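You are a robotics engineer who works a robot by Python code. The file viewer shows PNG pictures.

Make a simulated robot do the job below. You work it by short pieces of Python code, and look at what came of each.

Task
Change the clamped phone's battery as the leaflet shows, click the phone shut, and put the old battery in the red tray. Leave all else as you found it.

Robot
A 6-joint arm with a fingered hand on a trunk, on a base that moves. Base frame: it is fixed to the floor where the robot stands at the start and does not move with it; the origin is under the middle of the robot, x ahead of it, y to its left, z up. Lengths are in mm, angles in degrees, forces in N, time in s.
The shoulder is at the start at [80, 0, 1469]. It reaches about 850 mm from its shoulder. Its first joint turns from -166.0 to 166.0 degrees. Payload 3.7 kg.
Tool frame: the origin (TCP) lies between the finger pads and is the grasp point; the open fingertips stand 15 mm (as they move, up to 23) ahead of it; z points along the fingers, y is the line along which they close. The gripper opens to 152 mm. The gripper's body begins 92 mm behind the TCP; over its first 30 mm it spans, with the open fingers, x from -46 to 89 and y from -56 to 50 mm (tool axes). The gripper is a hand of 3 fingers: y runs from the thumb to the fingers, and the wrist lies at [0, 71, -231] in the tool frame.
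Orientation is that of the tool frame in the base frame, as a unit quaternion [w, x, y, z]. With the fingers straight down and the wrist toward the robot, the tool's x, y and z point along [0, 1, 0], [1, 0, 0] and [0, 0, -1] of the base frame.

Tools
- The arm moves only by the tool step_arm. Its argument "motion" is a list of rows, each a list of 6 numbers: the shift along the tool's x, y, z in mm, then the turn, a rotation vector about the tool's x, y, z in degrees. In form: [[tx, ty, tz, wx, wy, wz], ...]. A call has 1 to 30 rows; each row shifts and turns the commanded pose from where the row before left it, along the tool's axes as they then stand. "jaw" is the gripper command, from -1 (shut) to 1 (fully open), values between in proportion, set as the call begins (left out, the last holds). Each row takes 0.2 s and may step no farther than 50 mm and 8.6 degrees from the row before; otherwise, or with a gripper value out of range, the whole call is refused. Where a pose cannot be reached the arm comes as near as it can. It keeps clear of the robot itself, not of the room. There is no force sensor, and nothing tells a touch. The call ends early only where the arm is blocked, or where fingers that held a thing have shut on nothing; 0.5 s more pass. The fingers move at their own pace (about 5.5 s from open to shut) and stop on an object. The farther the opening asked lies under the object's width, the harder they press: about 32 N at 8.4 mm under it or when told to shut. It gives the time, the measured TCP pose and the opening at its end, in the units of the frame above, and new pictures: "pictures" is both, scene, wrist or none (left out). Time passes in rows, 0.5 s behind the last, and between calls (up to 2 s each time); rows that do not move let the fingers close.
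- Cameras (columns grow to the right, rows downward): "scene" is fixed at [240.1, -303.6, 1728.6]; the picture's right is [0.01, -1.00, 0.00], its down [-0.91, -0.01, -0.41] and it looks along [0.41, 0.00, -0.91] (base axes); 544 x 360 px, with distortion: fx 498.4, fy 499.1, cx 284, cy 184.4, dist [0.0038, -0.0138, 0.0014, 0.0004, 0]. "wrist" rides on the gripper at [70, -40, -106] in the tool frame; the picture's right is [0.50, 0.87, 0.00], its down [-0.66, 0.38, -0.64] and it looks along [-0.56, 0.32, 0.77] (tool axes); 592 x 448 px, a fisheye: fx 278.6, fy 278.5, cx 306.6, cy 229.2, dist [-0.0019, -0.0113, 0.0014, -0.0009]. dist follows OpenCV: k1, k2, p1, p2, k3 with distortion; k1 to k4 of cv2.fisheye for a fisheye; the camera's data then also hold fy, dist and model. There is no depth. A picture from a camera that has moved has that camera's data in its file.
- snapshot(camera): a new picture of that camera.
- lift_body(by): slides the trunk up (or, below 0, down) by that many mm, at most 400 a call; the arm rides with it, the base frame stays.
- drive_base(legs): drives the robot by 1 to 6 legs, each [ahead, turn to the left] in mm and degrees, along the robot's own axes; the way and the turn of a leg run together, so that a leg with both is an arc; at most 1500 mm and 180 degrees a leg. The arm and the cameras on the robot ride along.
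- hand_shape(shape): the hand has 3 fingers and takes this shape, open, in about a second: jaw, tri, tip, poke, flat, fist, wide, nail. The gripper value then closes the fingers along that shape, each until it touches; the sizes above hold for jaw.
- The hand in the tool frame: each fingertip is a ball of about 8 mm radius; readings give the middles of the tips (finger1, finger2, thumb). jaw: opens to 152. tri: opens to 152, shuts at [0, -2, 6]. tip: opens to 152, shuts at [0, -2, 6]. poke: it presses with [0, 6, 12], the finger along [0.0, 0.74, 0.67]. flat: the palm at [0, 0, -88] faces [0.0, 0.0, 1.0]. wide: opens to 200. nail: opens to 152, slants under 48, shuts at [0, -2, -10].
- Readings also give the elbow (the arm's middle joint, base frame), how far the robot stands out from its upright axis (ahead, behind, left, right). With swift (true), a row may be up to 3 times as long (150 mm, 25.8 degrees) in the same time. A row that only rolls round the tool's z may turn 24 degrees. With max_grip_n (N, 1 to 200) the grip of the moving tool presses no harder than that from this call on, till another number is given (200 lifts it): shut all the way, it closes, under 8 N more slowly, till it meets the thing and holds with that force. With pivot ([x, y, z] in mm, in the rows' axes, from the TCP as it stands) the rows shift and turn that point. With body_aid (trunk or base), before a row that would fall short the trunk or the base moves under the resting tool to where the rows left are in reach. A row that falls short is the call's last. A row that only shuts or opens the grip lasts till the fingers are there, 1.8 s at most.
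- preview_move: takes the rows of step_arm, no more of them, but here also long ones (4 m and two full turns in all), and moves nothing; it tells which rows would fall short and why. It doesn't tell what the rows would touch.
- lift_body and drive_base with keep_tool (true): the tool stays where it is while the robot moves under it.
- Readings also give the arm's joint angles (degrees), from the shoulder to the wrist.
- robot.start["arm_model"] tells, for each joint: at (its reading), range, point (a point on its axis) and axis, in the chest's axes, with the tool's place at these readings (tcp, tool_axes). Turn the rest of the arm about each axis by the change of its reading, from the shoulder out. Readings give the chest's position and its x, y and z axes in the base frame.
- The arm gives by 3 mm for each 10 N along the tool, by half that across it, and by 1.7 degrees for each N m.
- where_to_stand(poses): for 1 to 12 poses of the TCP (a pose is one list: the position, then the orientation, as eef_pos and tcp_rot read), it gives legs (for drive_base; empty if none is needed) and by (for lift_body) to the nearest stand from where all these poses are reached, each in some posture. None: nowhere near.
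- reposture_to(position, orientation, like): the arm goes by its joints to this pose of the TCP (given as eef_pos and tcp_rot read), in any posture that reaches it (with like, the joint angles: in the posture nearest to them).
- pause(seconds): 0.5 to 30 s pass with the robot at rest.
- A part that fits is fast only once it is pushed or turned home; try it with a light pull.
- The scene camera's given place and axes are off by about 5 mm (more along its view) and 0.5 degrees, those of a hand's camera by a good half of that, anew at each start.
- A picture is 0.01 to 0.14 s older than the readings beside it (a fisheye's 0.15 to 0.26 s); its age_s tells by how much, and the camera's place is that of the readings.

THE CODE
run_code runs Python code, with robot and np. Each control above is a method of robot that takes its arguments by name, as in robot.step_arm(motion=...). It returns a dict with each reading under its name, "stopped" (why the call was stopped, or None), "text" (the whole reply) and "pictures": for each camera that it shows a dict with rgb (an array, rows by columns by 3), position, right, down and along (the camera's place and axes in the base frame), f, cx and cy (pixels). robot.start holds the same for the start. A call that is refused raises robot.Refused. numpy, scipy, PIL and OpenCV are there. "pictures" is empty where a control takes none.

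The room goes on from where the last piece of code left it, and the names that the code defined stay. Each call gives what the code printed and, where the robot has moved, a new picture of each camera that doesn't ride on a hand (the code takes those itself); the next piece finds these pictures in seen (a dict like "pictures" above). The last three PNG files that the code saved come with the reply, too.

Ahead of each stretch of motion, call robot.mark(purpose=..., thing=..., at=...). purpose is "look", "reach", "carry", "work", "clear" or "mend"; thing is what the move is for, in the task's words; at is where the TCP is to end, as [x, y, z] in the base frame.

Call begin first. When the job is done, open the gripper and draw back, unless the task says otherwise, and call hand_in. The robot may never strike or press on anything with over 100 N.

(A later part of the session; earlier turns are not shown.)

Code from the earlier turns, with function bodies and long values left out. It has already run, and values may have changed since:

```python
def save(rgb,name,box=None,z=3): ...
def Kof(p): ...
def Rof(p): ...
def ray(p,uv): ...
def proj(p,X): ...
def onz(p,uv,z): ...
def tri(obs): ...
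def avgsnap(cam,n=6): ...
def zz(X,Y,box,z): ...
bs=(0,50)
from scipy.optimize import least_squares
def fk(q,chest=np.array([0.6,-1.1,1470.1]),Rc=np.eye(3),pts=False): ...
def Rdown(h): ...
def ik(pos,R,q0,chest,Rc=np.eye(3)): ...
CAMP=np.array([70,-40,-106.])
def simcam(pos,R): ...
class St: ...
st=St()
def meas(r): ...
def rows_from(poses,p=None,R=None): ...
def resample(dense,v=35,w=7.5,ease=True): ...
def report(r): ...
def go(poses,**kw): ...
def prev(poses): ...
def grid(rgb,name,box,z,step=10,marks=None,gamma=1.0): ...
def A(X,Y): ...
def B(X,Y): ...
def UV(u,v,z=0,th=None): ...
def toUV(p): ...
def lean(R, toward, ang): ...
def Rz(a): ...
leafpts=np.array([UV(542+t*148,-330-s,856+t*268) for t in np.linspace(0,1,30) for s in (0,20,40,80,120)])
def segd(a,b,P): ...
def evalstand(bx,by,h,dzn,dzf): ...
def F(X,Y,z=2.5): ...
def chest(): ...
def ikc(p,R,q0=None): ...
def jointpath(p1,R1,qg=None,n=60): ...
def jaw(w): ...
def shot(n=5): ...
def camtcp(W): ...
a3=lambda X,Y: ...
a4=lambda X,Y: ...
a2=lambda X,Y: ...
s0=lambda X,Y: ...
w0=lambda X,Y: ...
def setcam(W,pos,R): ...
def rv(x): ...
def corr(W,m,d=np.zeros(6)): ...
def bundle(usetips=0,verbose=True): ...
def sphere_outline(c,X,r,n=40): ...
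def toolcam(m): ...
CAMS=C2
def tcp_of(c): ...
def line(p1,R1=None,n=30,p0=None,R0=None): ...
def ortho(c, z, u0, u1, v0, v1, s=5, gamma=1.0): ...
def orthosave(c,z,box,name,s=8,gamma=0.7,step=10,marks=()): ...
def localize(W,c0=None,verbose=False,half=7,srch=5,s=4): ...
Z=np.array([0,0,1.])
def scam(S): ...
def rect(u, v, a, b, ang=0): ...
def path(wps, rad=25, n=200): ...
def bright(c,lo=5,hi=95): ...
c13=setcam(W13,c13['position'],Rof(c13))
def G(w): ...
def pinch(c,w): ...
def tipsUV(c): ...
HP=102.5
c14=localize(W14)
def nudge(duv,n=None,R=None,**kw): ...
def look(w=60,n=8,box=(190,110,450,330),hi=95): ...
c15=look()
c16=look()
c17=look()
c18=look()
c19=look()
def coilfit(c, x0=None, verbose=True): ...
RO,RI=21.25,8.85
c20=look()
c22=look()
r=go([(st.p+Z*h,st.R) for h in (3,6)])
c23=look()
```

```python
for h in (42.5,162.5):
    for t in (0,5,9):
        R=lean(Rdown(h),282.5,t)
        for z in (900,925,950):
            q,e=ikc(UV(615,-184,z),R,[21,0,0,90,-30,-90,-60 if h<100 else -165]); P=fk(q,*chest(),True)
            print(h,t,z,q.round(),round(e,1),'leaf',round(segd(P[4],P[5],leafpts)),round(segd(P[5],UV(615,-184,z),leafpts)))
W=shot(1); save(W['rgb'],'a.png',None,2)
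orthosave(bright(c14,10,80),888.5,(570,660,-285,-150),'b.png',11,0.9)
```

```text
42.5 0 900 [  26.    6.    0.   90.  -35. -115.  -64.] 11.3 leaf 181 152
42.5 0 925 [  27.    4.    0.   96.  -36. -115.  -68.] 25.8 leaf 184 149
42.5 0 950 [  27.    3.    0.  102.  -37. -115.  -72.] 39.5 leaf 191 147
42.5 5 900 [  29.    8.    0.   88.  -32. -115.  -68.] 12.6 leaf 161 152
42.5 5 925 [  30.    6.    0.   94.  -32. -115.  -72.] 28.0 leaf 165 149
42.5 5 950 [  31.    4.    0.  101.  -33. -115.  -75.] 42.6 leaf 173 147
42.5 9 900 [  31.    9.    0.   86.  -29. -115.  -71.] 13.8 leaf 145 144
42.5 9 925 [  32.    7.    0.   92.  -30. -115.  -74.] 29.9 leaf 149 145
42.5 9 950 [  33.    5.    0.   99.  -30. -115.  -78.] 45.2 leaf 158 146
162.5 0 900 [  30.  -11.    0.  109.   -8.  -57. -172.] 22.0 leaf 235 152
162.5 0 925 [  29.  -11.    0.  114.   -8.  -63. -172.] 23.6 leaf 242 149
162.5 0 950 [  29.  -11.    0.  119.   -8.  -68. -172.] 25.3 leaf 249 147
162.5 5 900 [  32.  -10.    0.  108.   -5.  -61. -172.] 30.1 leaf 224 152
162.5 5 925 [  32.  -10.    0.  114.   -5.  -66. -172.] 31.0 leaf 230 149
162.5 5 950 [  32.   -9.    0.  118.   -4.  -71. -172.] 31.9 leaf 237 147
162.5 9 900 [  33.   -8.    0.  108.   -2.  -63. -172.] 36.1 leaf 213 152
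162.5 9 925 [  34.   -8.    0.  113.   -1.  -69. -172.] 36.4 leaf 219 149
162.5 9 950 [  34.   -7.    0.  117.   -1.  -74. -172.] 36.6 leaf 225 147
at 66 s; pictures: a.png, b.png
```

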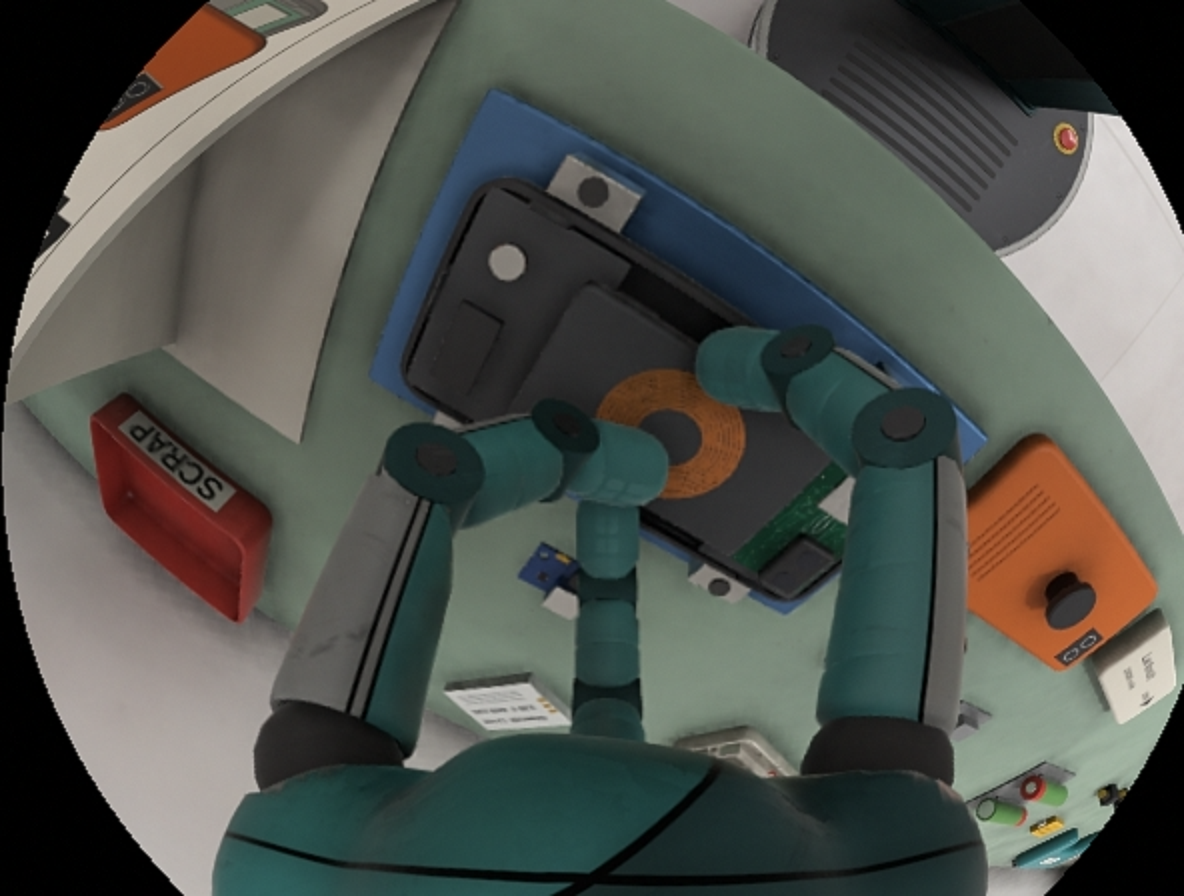

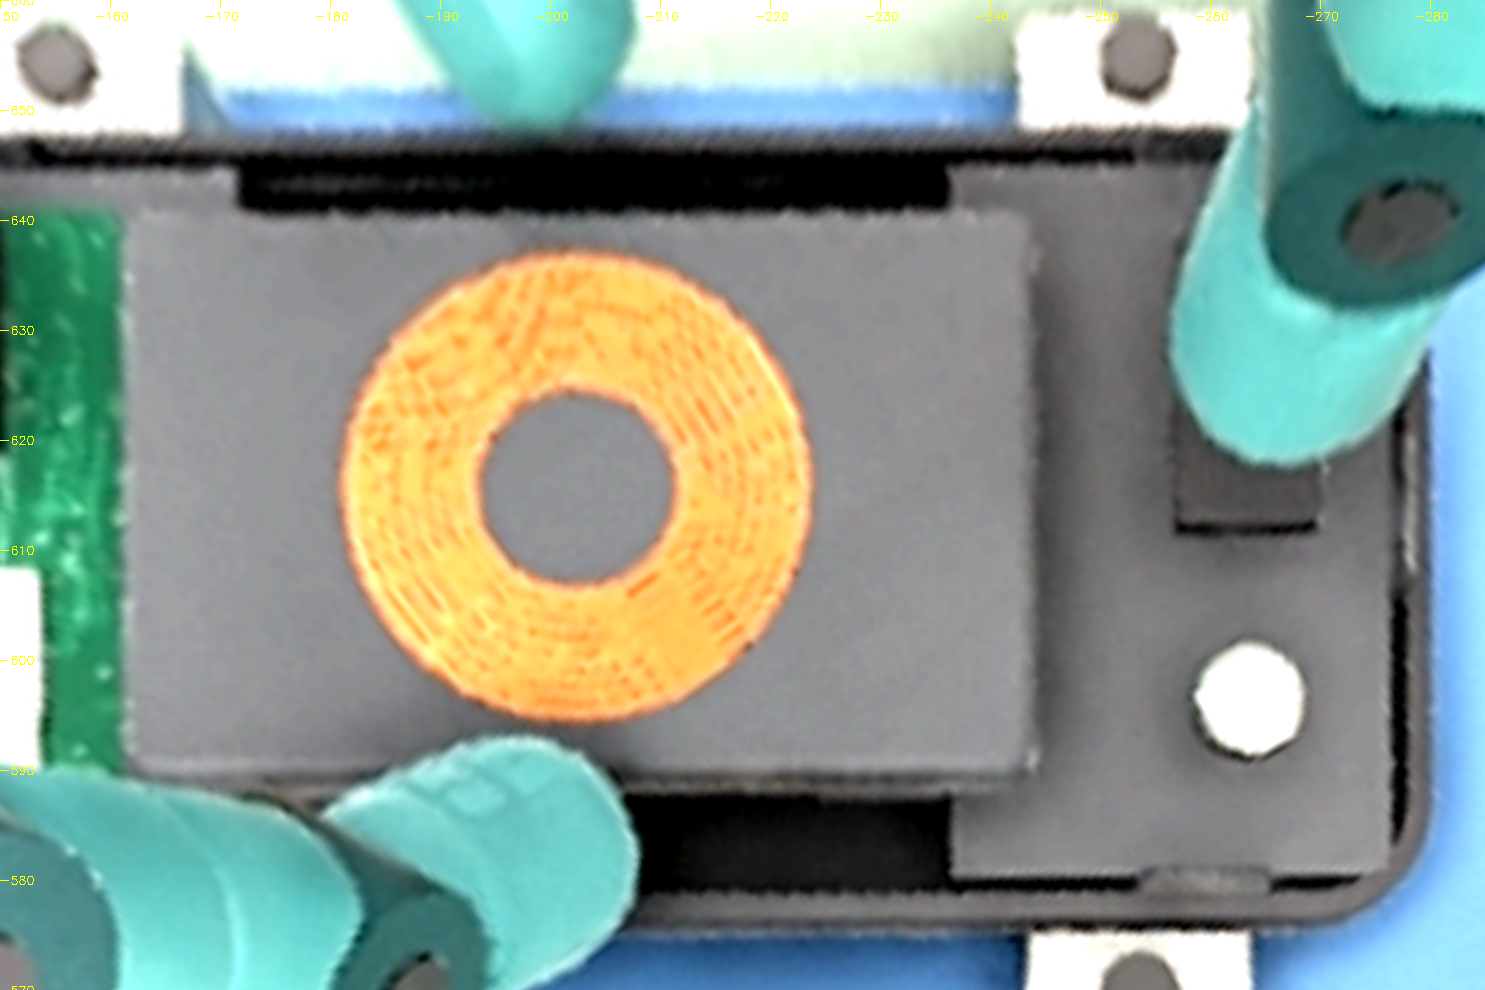

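```python
print('wall foot',[toUV(onz(CAMS['W0'],(a[0]/2,a[1]/2),0)).round() for a in [(310,395),(620,468),(750,500)]])
T1=dict(W1=A(845,830),W4=F(212,478),c12=F(168,535)); 
for nm,ob in dict(NL=[('W1',A(845,830)),('W4',F(212,480)),('c12',F(168,535))],FL=[('W1',A(1040,728)),('W2',a2(865,1217)),('W4',F(166,585)),('c12',F(166,640)),('W3',F(138,500))],NR=[('W1',A(715,1092)),('c12',F(31,383)),('c13',F(158,487))],FR=[('W1',A(895,985)),('c12',F(35,505)),('c13',F(168,608)),('W2',a2(818,1322))]).items():
    Xt,e=tri([(CAMS[k],uv) for k,uv in ob]); print(nm,toUV(Xt).round(1),e)
Xt,e=tri([(CAMS['W1'],(409.5,314)),(CAMS['S'],(196.5,45))]); print('leaf top',toUV(Xt),e)
Xb=onz(CAMS['S'],zz(1148,765,bs,5),862); print(toUV(Xb))
leafpts=np.array([Xb+(Xt-Xb)*t+UV(0,-s) for t in np.linspace(0,1,30) for s in (0,20,40,80,120,160)])
def chk(nm,pos,R,dz=0,q0=[30,10,0,90,20,-60,120]):
    c,Rc=chest(); c=c+Z*dz; q,e=ik(pos,R,q0,c,Rc); P=fk(q,c,Rc,True); cam=pos+R@CAMP
    print(nm,q.round(),round(e,1),'leaf fore/hand/cam',round(segd(P[4],P[5],leafpts)),round(segd(P[5],pos,leafpts)),round(segd(cam,cam+1,leafpts)),'cam uv',toUV(cam).round(),'wrist',toUV(P[5]).round()); return q
RQ=lean(Rdown(222.5),102.5,9)
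chk('phone',UV(615,-220,900),RQ); chk('phone+',UV(615,-220,960),RQ); chk('phone+ low',UV(615,-220,960),RQ,-120)
for h in (222.5,240,260): chk('rest%d'%h,UV(578,-25,890),lean(Rdown(h),h-120,9)); chk('rest+',UV(578,-25,930),lean(Rdown(h),h-120,9))
for dz in (0,-60,-120):
    print(dz); chk('b2',UV(853,-176,878),lean(Rdown(283),163,9),dz)
    for h,to,an in [(190,120,20),(200,120,25),(222,110,25),(180,130,20)]: chk('tray %d %d %d'%(h,to,an),UV(838,-395,890),lean(Rdown(h),to,an),dz)
```

```text
wall foot [array([-146., -773.,    0.]), array([ 551., -761.,    0.]), array([ 870., -761.,    0.])]
NL [ 782.9 -329.5  892.3] [5.99, 2.77, 3.29]
FL [ 879.6 -334.8  889.1] [0.76, 0.78, 0.56, 0.48, 0.85]
NR [ 785.  -458.6  887. ] [1.06, 0.23, 0.85]
FR [ 884.6 -467.6  883.6] [2.83, 2.29, 1.33, 3.1]
leaf top [ 686.48 -321.78 1122.84] [0.52, 0.52]
[ 536.83 -321.3   862.  ]
phone [ 49.  -3.   0. 102.  33. -84. 102.] 0.0 leaf fore/hand/cam 158 102 96 cam uv [ 685. -243. 1011.] wrist [ 554. -219. 1133.]
phone+ [ 49.  -2.   0. 114.  33. -95. 109.] 0.0 leaf fore/hand/cam 182 102 83 cam uv [ 685. -243. 1071.] wrist [ 554. -219. 1193.]
phone+ low [  48.    7.    0.  132.   37. -115.  124.] 6.8 leaf fore/hand/cam 184 102 83 cam uv [ 685. -243. 1071.] wrist [ 551. -216. 1188.]
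rest222 [  5. -24.   0. 117.  15. -60. 141.] 0.0 leaf fore/hand/cam 332 296 275 cam uv [ 648.  -48. 1001.] wrist [ 517.  -24. 1123.]
rest+ [  5. -24.   0. 126.  14. -68. 143.] 0.0 leaf fore/hand/cam 341 296 274 cam uv [ 648.  -48. 1041.] wrist [ 517.  -24. 1163.]
rest240 [ 11. -23.   0. 117.  27. -69. 116.] 0.0 leaf fore/hand/cam 314 292 297 cam uv [ 652.  -26. 1001.] wrist [ 519.  -43. 1123.]
rest+ [ 11. -23.   0. 125.  26. -77. 120.] 0.0 leaf fore/hand/cam 324 295 296 cam uv [ 652.  -26. 1041.] wrist [ 519.  -43. 1163.]
rest260 [ 17. -21.   0. 115.  34. -83.  94.] 0.0 leaf fore/hand/cam 294 284 322 cam uv [ 647.   -1. 1001.] wrist [ 529.  -62. 1123.]
rest+ [ 17. -21.   0. 124.  34. -90.  99.] 0.0 leaf fore/hand/cam 303 288 321 cam uv [ 647.   -1. 1041.] wrist [ 529.  -62. 1163.]
0
b2 [ 27.  49.   0.  13.  36. -74.  48.] 10.9 leaf fore/hand/cam 145 159 324 cam uv [ 907. -127.  989.] wrist [ 809. -221. 1116.]
tray 190 120 20 [ 41.  47.   0.  13.  52. -18.  93.] 5.3 leaf fore/hand/cam 37 57 206 cam uv [ 863. -427. 1017.] wrist [ 739. -315. 1100.]
tray 200 120 25 [ 41.  46.   0.  13.  56. -20.  78.] 2.4 leaf fore/hand/cam 39 58 213 cam uv [ 871. -409. 1018.] wrist [ 736. -312. 1095.]
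tray 222 110 25 [ 40.  48.   0.  13.  39. -34.  76.] 15.0 leaf fore/hand/cam 42 62 244 cam uv [ 901. -387. 1007.] wrist [ 748. -320. 1114.]
tray 180 130 20 [ 41.  46.   0.  13.  65. -12.  89.] 1.0 leaf fore/hand/cam 38 56 189 cam uv [ 843. -436. 1017.] wrist [ 732. -312. 1091.]
-60
b2 [ 27.  42.   0.  41.  35. -93.  60.] 0.0 leaf fore/hand/cam 141 165 324 cam uv [ 907. -127.  989.] wrist [ 822. -229. 1111.]
tray 190 120 20 [ 41.  36.   0.  49.  22. -39. 126.] 0.0 leaf fore/hand/cam 42 62 206 cam uv [ 863. -427. 1017.] wrist [ 743. -319. 1098.]
tray 200 120 25 [ 41.  34.   0.  51.  26. -41. 112.] 0.0 leaf fore/hand/cam 45 60 213 cam uv [ 871. -409. 1018.] wrist [ 738. -313. 1094.]
tray 222 110 25 [ 40.  43.   0.  39.  26. -53.  93.] 0.0 leaf fore/hand/cam 39 78 244 cam uv [ 901. -387. 1007.] wrist [ 763. -331. 1110.]
tray 180 130 20 [ 41.  33.   0.  53.  20. -34. 137.] 0.0 leaf fore/hand/cam 43 57 189 cam uv [ 843. -436. 1017.] wrist [ 733. -313. 1091.]
-120
b2 [  27.   40.    0.   58.   36. -105.   69.] 0.0 leaf fore/hand/cam 143 165 324 cam uv [ 907. -127.  989.] wrist [ 822. -229. 1111.]
tray 190 120 20 [ 41.  35.   0.  65.  18. -52. 132.] 0.0 leaf fore/hand/cam 46 62 206 cam uv [ 863. -427. 1017.] wrist [ 743. -319. 1098.]
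tray 200 120 25 [ 41.  33.   0.  67.  21. -54. 120.] 0.0 leaf fore/hand/cam 48 60 213 cam uv [ 871. -409. 1018.] wrist [ 738. -313. 1094.]
tray 222 110 25 [ 40.  40.   0.  57.  22. -67. 101.] 0.0 leaf fore/hand/cam 44 78 244 cam uv [ 901. -387. 1007.] wrist [ 763. -331. 1110.]
tray 180 130 20 [ 41.  32.   0.  68.  15. -47. 143.] 0.0 leaf fore/hand/cam 47 57 189 cam uv [ 843. -436. 1017.] wrist [ 733. -313. 1091.]
at 66 s; pictures: none, as the robot has not moved
```

```python
R3=lean(Rdown(HP),HP,1.5)
off_dn=np.array([0.2,-1.9,1.5])
p3=UV(615.3,-213.6,897.2)   # true TCP with the fingers in the gaps and the thumb on the deck
robot.mark(purpose='mend',thing="the coil plate in the phone",at=p3.round().tolist())
ps=line(p3-off_dn+Z*9,R3,7)[1:]
r=go(ps+[(p3-off_dn+Z*h,R3) for h in (8,7)],jaw=jaw(62)); c24=look()
```

```text
t 68.7 stop None | pos [647.  -78.7 901. ] err [ 0.9  0.4 -1.7] roterr(base) [ 0.14 -0.17 -0.1 ] w 63.4 tips [[33.5, 19.8, 6.2], [-35.1, 19.8, 6.1], [-0.4, -38.7, 5.3]] q [27.2, -3.1, 0.0, 101.6, -37.4, -80.3, -114.5] chest [277.4, 36.1, 1469.4]
landmarks 25 median px 0.17 corr [ 0.22 -1.59  0.47  0.    0.11  0.1 ]
true tcp [645.66 -81.62 902.58] uv [ 614.58 -214.08  902.58] off [-0.4  -2.52 -0.12] roff [ 0.1  -0.03 -0.01]
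pinch [ 614.43 -195.23  896.11] tips [[580.9, -194.7, 895.9], [649.5, -194.1, 896.0], [615.3, -252.9, 898.2]]
at 69 s; pictures: scene, a.png, b.png
```

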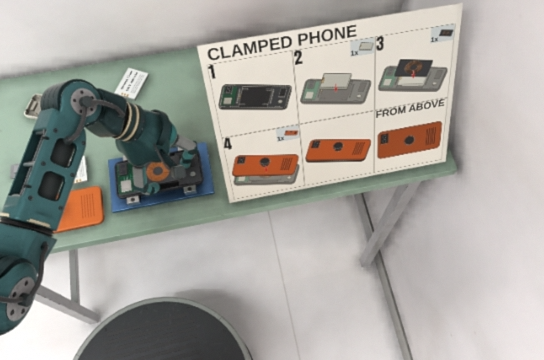

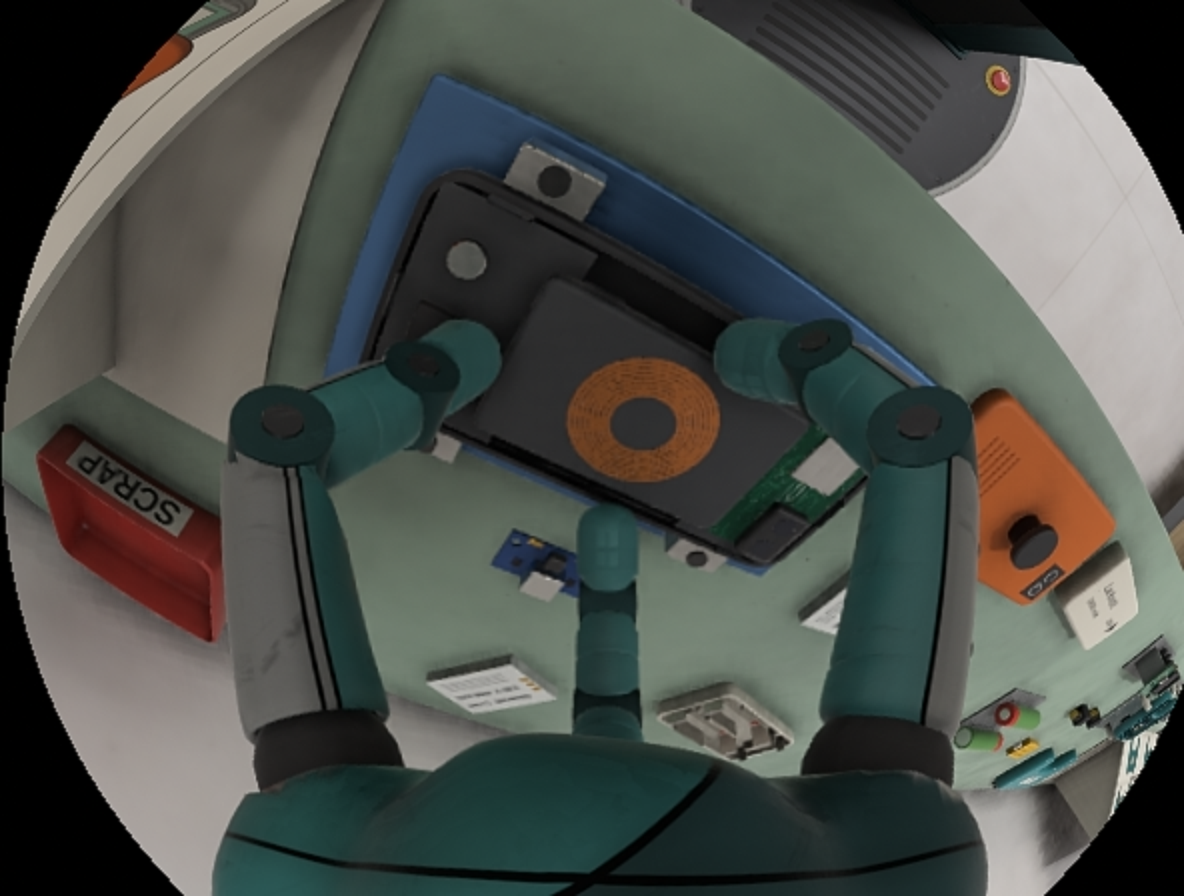

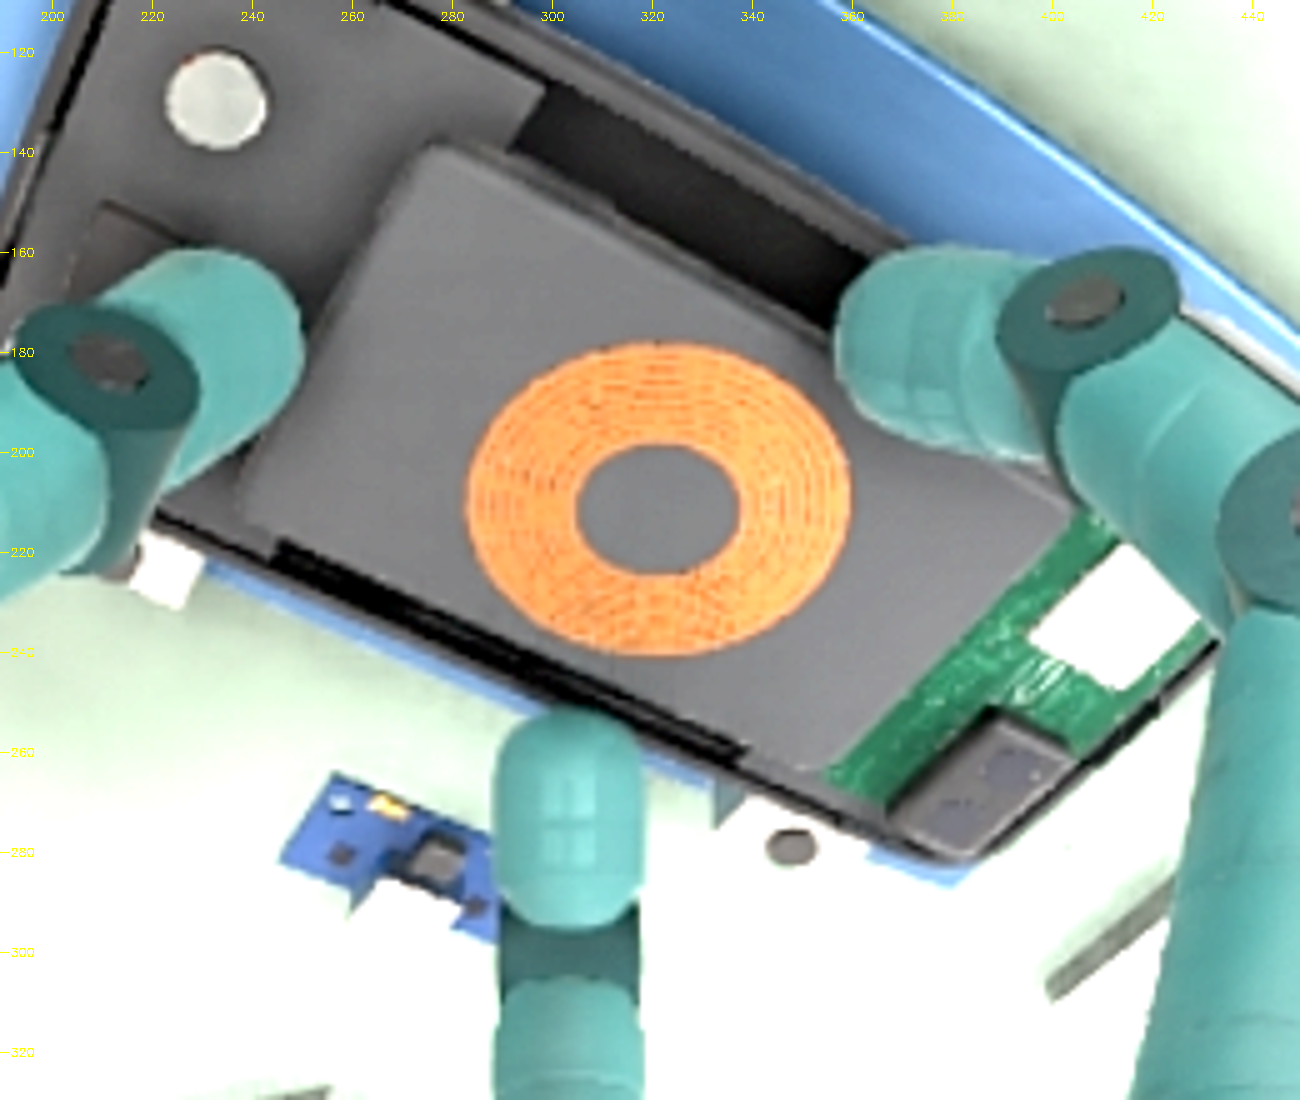

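```python
r=nudge([0.2,1.2,-7.5],jaw=jaw(60)); c25=look()
r=go([(st.p,st.R)],jaw=-1); c26=look(); coilfit(c26)
```

```text
t 69.6 stop None | pos [645.7 -78.8 896.6] err [-0.3 -0.9  1.4] roterr(base) [ 0.15 -0.28  0.02] w 59.1 tips [[32.1, 18.9, 6.1], [-32.2, 17.9, 5.7], [-0.2, -38.8, 5.3]] q [27.0, -3.0, 0.0, 100.4, -37.6, -79.6, -113.7] chest [276.1, 36.1, 1469.5]
landmarks 24 median px 0.16 corr [-0.11 -1.24  1.18 -0.03  0.12  0.08]
true tcp [645.93 -80.53 897.91] uv [ 615.08 -213.07  897.91] off [-0.08 -2.64  2.71] roff [ 0.02 -0.03 -0.  ]
pinch [ 614.92 -194.23  891.42] tips [[582.8, -194.6, 891.3], [647.1, -195.0, 891.8], [615.6, -252.0, 893.6]]
t 70.5 stop None | pos [646.6 -78.7 897.5] err [ 0.6 -0.8  2.3] roterr(base) [-0.09 -0.19  0.02] w 56.6 tips [[32.4, 18.2, 4.6], [-29.8, 17.5, 5.3], [0.6, -34.8, 5.7]] q [27.0, -3.0, 0.0, 100.4, -37.7, -79.5, -113.7] chest [277.0, 34.6, 1469.6]
landmarks 25 median px 0.17 corr [-0.45 -0.84  0.57 -0.05  0.08  0.09]
true tcp [646.54 -81.28 897.1 ] uv [ 615.51 -213.93  897.1 ] off [ 0.53 -3.4   1.9 ] roff [-0.06  0.   -0.02]
pinch [ 615.35 -195.1   890.58] tips [[583.0, -196.1, 892.0], [645.2, -196.3, 891.3], [615.2, -248.9, 892.3]]
coil u,v,z,tilt [ 615.26 -202.7   888.93   -0.04    0.04] n 179 rms 0.07
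at 71 s; pictures: scene, a.png, b.png
```

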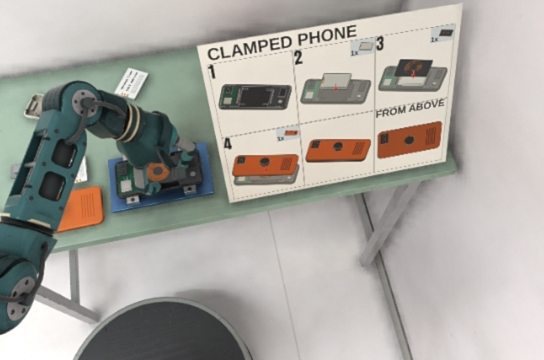

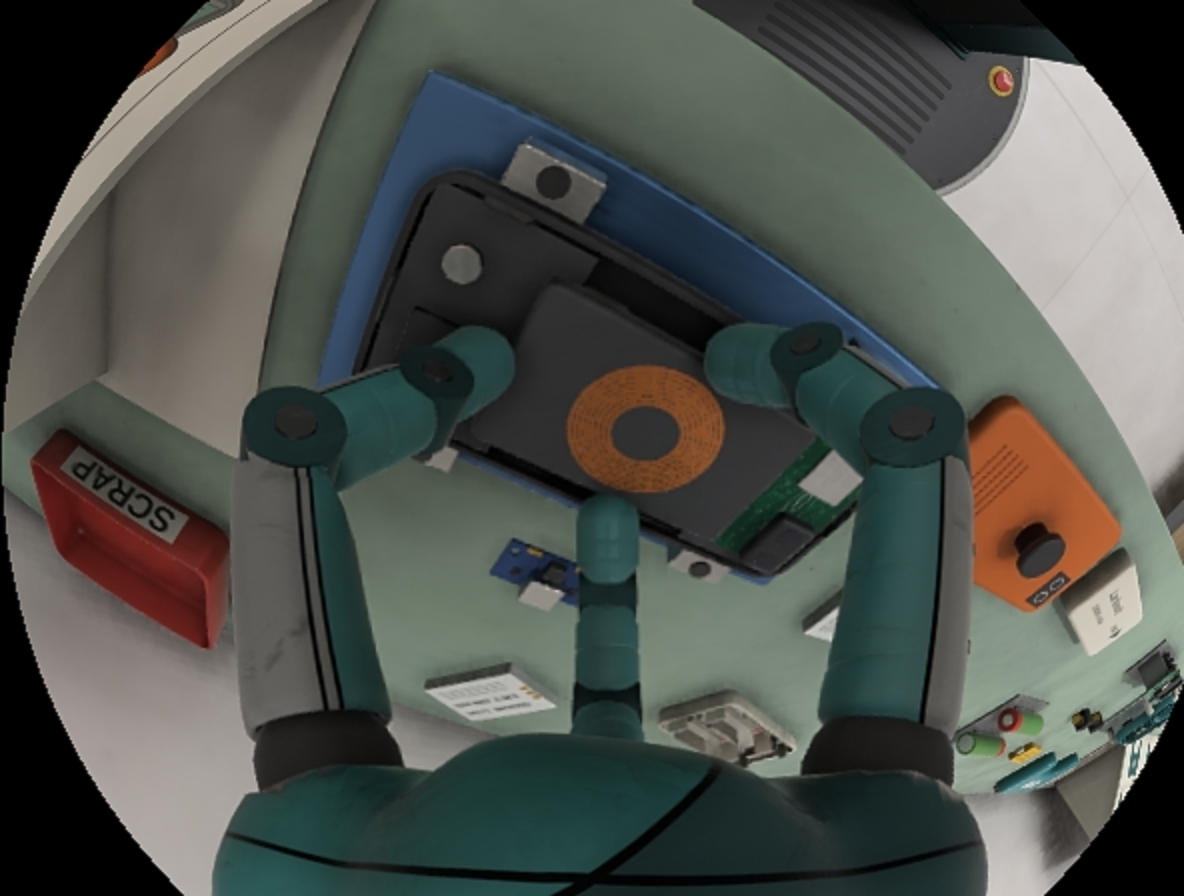

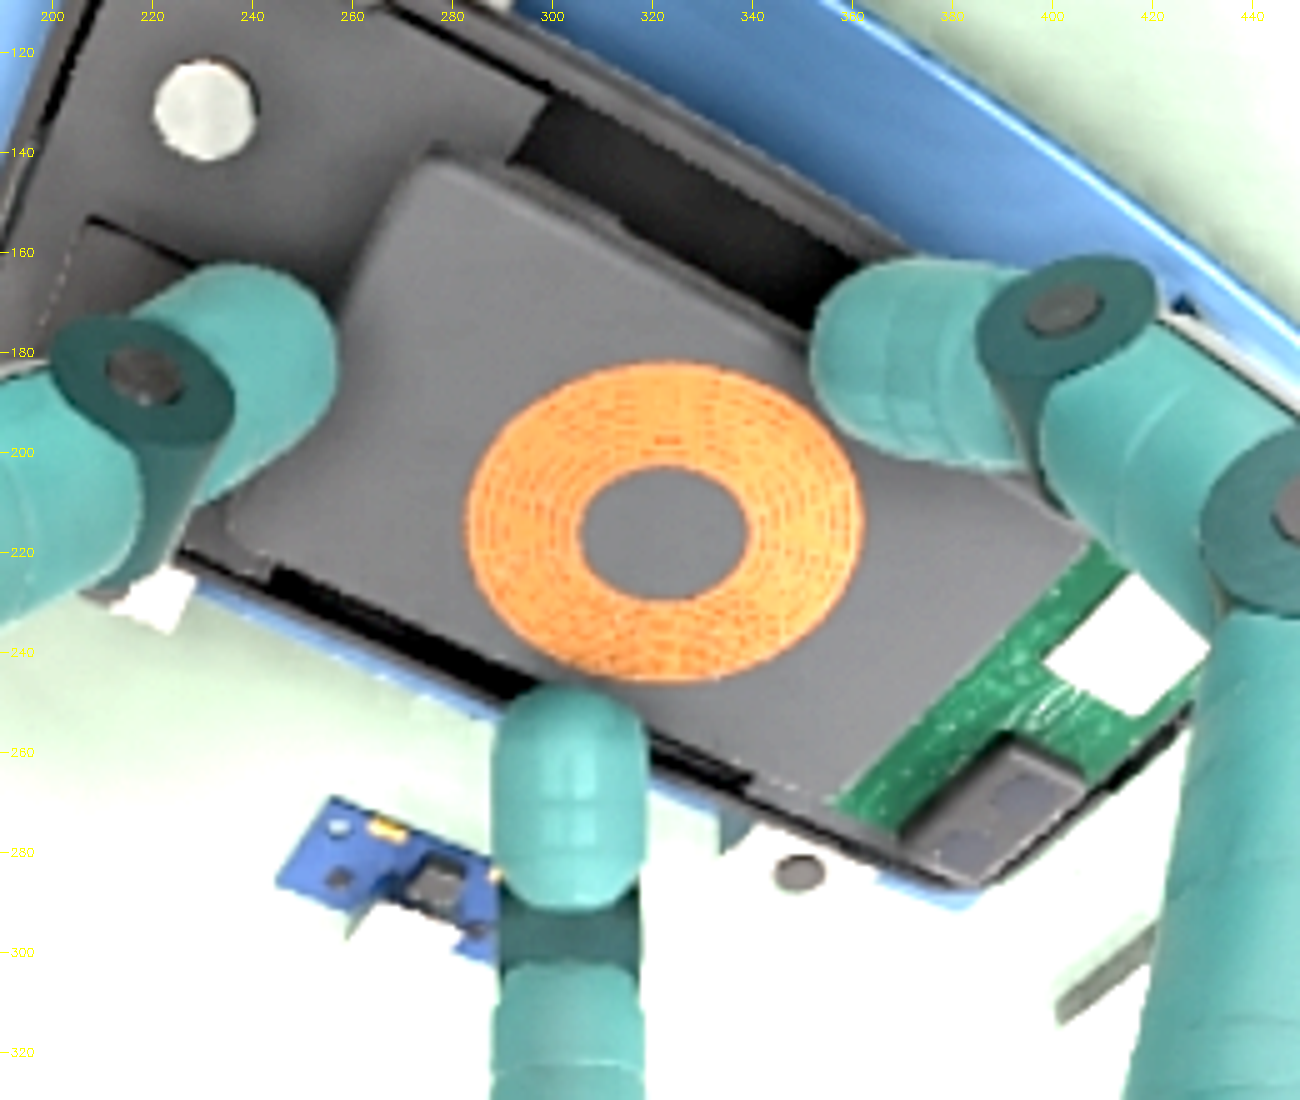

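```python
coil_pick=(st.p.copy(),st.R.copy())
robot.mark(purpose='work',thing="lift the coil plate out of the phone",at=(c26['tcp']+20*Z).round().tolist())
r=go([(st.p+Z*h,st.R) for h in (3,6.5)]); c27=look(n=4); coilfit(c27)
```

```text
t 71.4 stop None | pos [645.9 -78.6 901.2] err [-0.1 -0.7 -0.5] roterr(base) [ 0.01 -0.07  0.02] w 52.4 tips [[29.2, 16.9, 6.4], [-28.3, 16.6, 4.8], [-0.4, -29.9, 4.5]] q [26.9, -3.1, 0.0, 101.5, -37.6, -80.4, -114.2] chest [278.0, 35.6, 1468.9]
landmarks 27 median px 0.17 corr [-2.26 -1.12  0.41 -0.07  0.1   0.07]
true tcp [646.31 -80.7  901.  ] uv [ 615.4  -213.31  901.  ] off [ 0.3  -2.81 -0.7 ] roff [-0.04  0.06  0.  ]
pinch [ 615.23 -194.48  894.5 ] tips [[586.1, -196.8, 894.2], [643.6, -196.6, 895.7], [616.1, -243.3, 897.3]]
coil u,v,z,tilt [ 615.37 -202.68  888.79    0.15   -0.21] n 171 rms 0.07
at 72 s; pictures: scene, a.png, b.png
```

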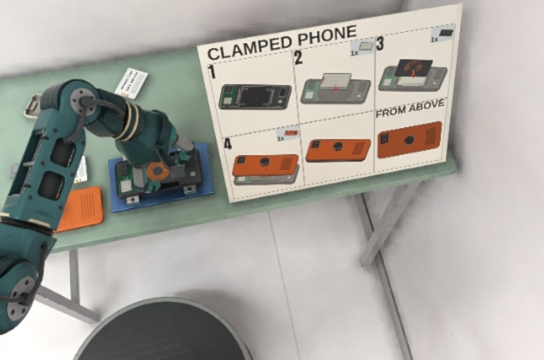

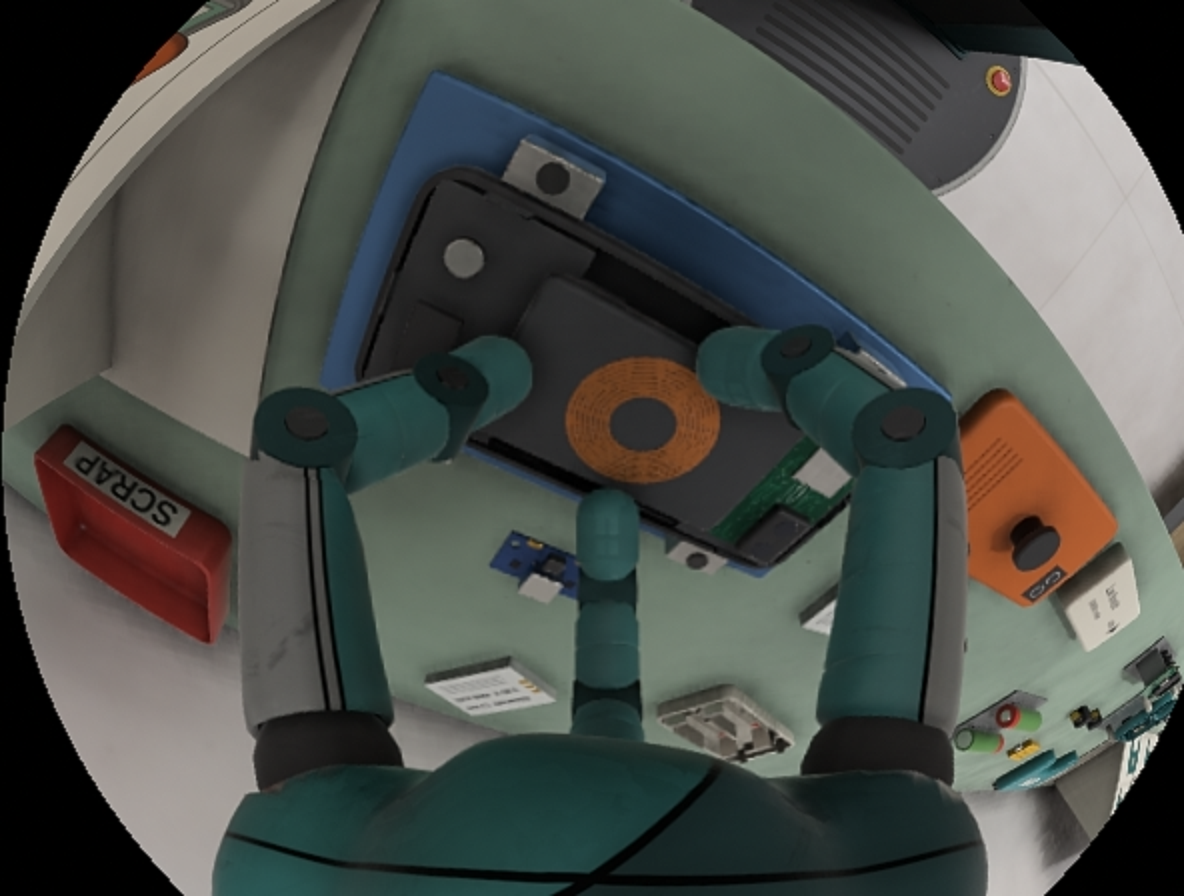

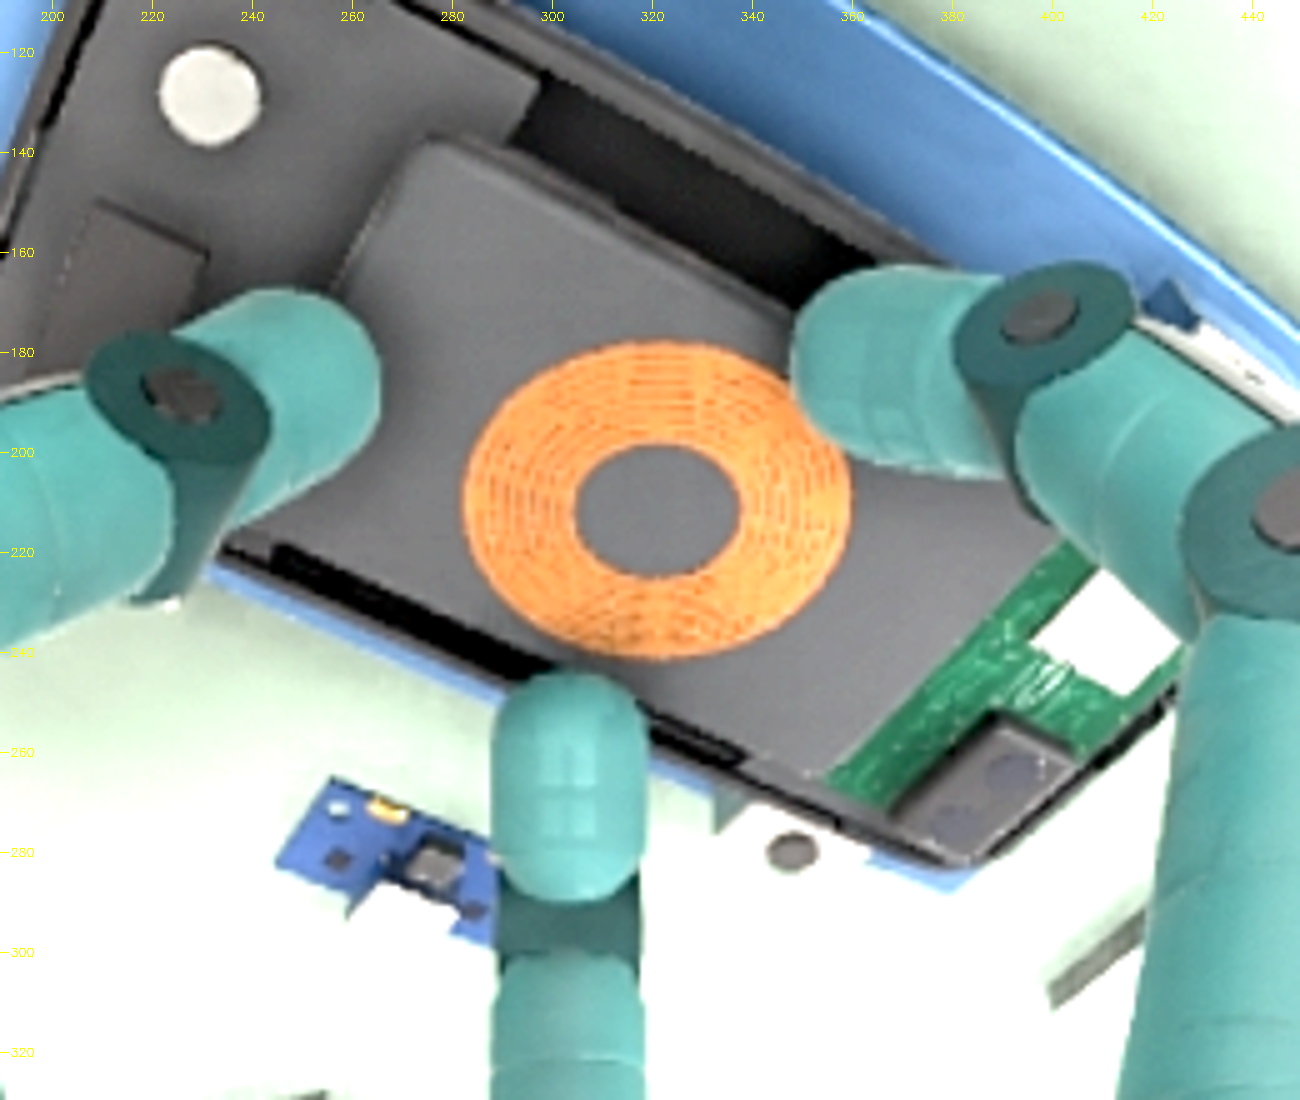

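```python
def stand_after(ahead,turn):
    x,y,h=st.r['robot x, y, heading']; n=50
    for i in range(n):
        a=np.radians(h+turn*(i+.5)/n); x+=ahead/n*np.cos(a); y+=ahead/n*np.sin(a)
    return x,y,h+turn
def chk2(sd,nm,pos,R,dz=0,q0=[20,10,0,80,-30,-90,-80]):
    c=np.array([sd[0]+1,sd[1]+2,1469.5+dz]); Rc=Rz(sd[2]); q,e=ik(pos,R,q0,c,Rc); P=fk(q,c,Rc,True); cam=pos+R@CAMP
    print('  ',nm,dz,q.round(),round(e,1),'leaf',round(segd(P[4],P[5],leafpts)),round(segd(P[5],pos,leafpts)),round(segd(cam,cam+1,leafpts)),'cam',toUV(cam).round(),'wrist',toUV(P[5]).round())
for leg in [(-60,0),(-90,0),(-80,20),(-120,0)]:
    sd=stand_after(*leg); print(leg,np.round(sd,1))
    RA=lean(Rdown(42.5),282.5,6)
    for z in (897,925): chk2(sd,'phone%d'%z,UV(615,-185,z),RA,8)
    chk2(sd,'rest',UV(570,0,890),lean(Rdown(90),330,6),8)
    chk2(sd,'b2',UV(823,-158,877),lean(Rdown(103),343,6),-150)
    for h,to,an in [(120,140,20),(110,150,28)]: chk2(sd,'tray',UV(825,-385,895),lean(Rdown(h),to,an),-200)
for h in (148,152,156):
    for t in (2,4): chk('h%d t%d'%(h,t),UV(615,-185,897),lean(Rdown(h),h+120,t),0,[30,-10,0,108,-10,-60,-165])
```

```text
(-60, 0) [217.9  17.9  14.7]
   phone897 8 [  24.   19.    0.   70.  -28. -115.  -60.] 0.0 leaf 149 143 178 cam [ 545. -156. 1007.] wrist [ 676. -173. 1130.]
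   phone925 8 [  25.   18.    0.   76.  -29. -115.  -65.] 19.5 leaf 147 140 183 cam [ 545. -156. 1035.] wrist [ 670. -178. 1146.]
   rest 8 [ -11.    3.    0.   92.  -34. -113.  -74.] 0.0 leaf 380 322 306 cam [ 502.  -32. 1000.] wrist [ 603.   53. 1123.]
   b2 -150 [  11.   51.    0.   42.  -37.  -91. -102.] 0.0 leaf 243 267 178 cam [ 764. -205.  987.] wrist [ 843.  -99. 1110.]
   tray -200 [  30.   43.    0.   65.  -38.  -62. -129.] 0.0 leaf 97 101 116 cam [ 748. -415.  999.] wrist [ 757. -259. 1089.]
   tray -200 [  30.   38.    0.   71.  -44.  -61. -114.] 0.0 leaf 102 103 104 cam [ 726. -402.  982.] wrist [ 739. -247. 1073.]
(-90, 0) [188.8  10.3  14.7]
   phone897 8 [  23.   25.    0.   61.  -27. -112.  -57.] 0.0 leaf 149 143 178 cam [ 545. -156. 1007.] wrist [ 676. -173. 1130.]
   phone925 8 [  23.   25.    0.   66.  -28. -115.  -61.] 12.1 leaf 147 140 183 cam [ 545. -156. 1035.] wrist [ 676. -177. 1150.]
   rest 8 [ -10.    8.    0.   85.  -34. -111.  -74.] 0.0 leaf 381 322 306 cam [ 502.  -32. 1000.] wrist [ 603.   53. 1123.]
   b2 -150 [ 10.  64.   0.  13. -38. -78. -92.] 6.1 leaf 241 263 178 cam [ 764. -205.  987.] wrist [ 834.  -98. 1112.]
   tray -200 [  28.   49.    0.   53.  -42.  -58. -123.] 0.0 leaf 95 101 116 cam [ 748. -415.  999.] wrist [ 757. -259. 1089.]
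   tray -200 [  28.   43.    0.   61.  -47.  -59. -108.] 0.0 leaf 101 103 104 cam [ 726. -402.  982.] wrist [ 739. -247. 1073.]
(-80, 20) [203.6  -0.2  34.7]
   phone897 8 [  45.   25.    0.   61.  -28. -112.  -59.] 0.0 leaf 149 143 178 cam [ 545. -156. 1007.] wrist [ 676. -173. 1130.]
   phone925 8 [  45.   24.    0.   67.  -29. -115.  -63.] 8.9 leaf 149 140 183 cam [ 545. -156. 1035.] wrist [ 676. -176. 1152.]
   rest 8 [  12.    6.    0.   87.  -34. -110.  -76.] 0.0 leaf 381 322 306 cam [ 502.  -32. 1000.] wrist [ 603.   53. 1123.]
   b2 -150 [ 32.  64.   0.  13. -38. -77. -93.] 3.6 leaf 244 265 178 cam [ 764. -205.  987.] wrist [ 838.  -98. 1111.]
   tray -200 [  50.   49.    0.   53.  -41.  -57. -124.] 0.0 leaf 96 101 116 cam [ 748. -415.  999.] wrist [ 757. -259. 1089.]
   tray -200 [  50.   43.    0.   60.  -46.  -58. -109.] 0.0 leaf 102 103 104 cam [ 726. -402.  982.] wrist [ 739. -247. 1073.]
(-120, 0) [159.8   2.6  14.7]
   phone897 8 [  21.   32.    0.   49.  -26. -108.  -53.] 0.0 leaf 149 143 178 cam [ 545. -156. 1007.] wrist [ 676. -173. 1130.]
   phone925 8 [  21.   30.    0.   58.  -27. -115.  -57.] 0.6 leaf 153 141 183 cam [ 545. -156. 1035.] wrist [ 676. -174. 1158.]
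   rest 8 [  -9.   13.    0.   78.  -33. -109.  -74.] 0.0 leaf 381 322 306 cam [ 502.  -32. 1000.] wrist [ 603.   53. 1123.]
   b2 -150 [ 10.  65.   0.  13. -38. -75. -90.] 24.5 leaf 239 252 178 cam [ 764. -205.  987.] wrist [ 806.  -96. 1116.]
   tray -200 [  27.   57.    0.   35.  -47.  -52. -113.] 0.0 leaf 92 100 116 cam [ 748. -415.  999.] wrist [ 757. -259. 1089.]
   tray -200 [  27.   50.    0.   47.  -51.  -55. -101.] 0.0 leaf 100 103 104 cam [ 726. -402.  982.] wrist [ 739. -247. 1073.]
h148 t2 [  34.  -10.    0.  108.   -8.  -60. -165.] 0.0 leaf fore/hand/cam 210 145 58 cam uv [ 594. -267. 1000.] wrist [ 562. -144. 1129.]
h148 t4 [  36.  -10.    0.  108.   -4.  -60. -167.] 0.0 leaf fore/hand/cam 204 144 55 cam uv [ 593. -270.  997.] wrist [ 560. -152. 1129.]
h152 t2 [  35.  -10.    0.  108.   -4.  -59. -171.] 0.0 leaf fore/hand/cam 208 144 56 cam uv [ 600. -268. 1000.] wrist [ 559. -147. 1129.]
h152 t4 [  37.  -10.    0.  108.   -2.  -60. -172.] 1.8 leaf fore/hand/cam 203 144 52 cam uv [ 599. -271.  997.] wrist [ 559. -153. 1129.]
h156 t2 [  34.  -10.    0.  108.   -5.  -59. -172.] 8.9 leaf fore/hand/cam 211 145 54 cam uv [ 606. -269. 1000.] wrist [ 562. -141. 1128.]
h156 t4 [  35.  -10.    0.  108.   -3.  -60. -172.] 12.1 leaf fore/hand/cam 207 145 50 cam uv [ 605. -272.  997.] wrist [ 563. -146. 1129.]
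at 72 s; pictures: none, as the robot has not moved
```

```python
robot.mark(purpose='mend',thing="the coil plate in the phone",at=UV(615,-185,897).round().tolist())
r=go([(st.p+Z*7,st.R),(st.p+Z*14,st.R)],jaw=jaw(64))
r=robot.drive_base(legs=[[-85,0]],keep_tool=True); print(r['text']); report(r)
st.p,st.R=meas(r)
c28=look()
```

```text
t 72.4 stop None | pos [646.4 -80.  914.7] err [ 0.4 -2.1 -1. ] roterr(base) [ 0.02 -0.18 -0.1 ] w 63.7 tips [[35.3, 20.0, 7.4], [-34.7, 19.9, 6.4], [0.1, -39.6, 5.3]] q [27.0, -3.0, 0.0, 104.4, -37.2, -82.7, -116.0] chest [277.8, 36.0, 1469.0]
time: 74.9
eef_pos: [647.0, -78.4, 916.0]
tcp_rot: [0.003, -0.109, 0.994, -0.013]
grip_width: 63.5
shape: tip
fingertips: [[35.3, 20.0, 7.4], [-34.7, 19.9, 6.4], [0.1, -39.6, 5.3]]
joint angles: [20.7, 10.2, 0.0, 88.3, -39.1, -84.3, -109.4]
elbow: [368.5, 25.3, 1138.6]
trunk travel left (down, up): [-830.0, 10.0]
robot x, y, heading: [194.4, 13.3, 14.8]
stands out: [487.0, 268.0, 304.0, 304.0]
chest position: [195.0, 13.8, 1469.2]
chest axes: [[0.9671, 0.2546, -0.0006], [-0.2546, 0.9671, 0.0001], [0.0006, 0.0001, 1.0]]
t 74.9 stop None | pos [647.  -78.4 916. ] err [ 1.  -0.5  0.3] roterr(base) [ 0.02 -0.18  0.02] w 63.5 tips [[35.3, 20.0, 7.4], [-34.7, 19.9, 6.4], [0.1, -39.6, 5.3]] q [20.7, 10.2, 0.0, 88.3, -39.1, -84.3, -109.4] chest [195.0, 13.8, 1469.2]
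landmarks 26 median px 0.19 corr [-0.74 -1.59  1.22 -0.1   0.05  0.15]
true tcp [646.13 -79.95 914.91] uv [ 615.39 -212.55  914.91] off [-0.87 -1.55 -1.09] roff [-0.01  0.18  0.  ]
pinch [ 615.22 -193.71  908.42] tips [[579.9, -193.1, 907.0], [649.9, -192.5, 908.0], [615.6, -252.3, 910.6]]
at 75 s; pictures: scene, a.png, b.png
```

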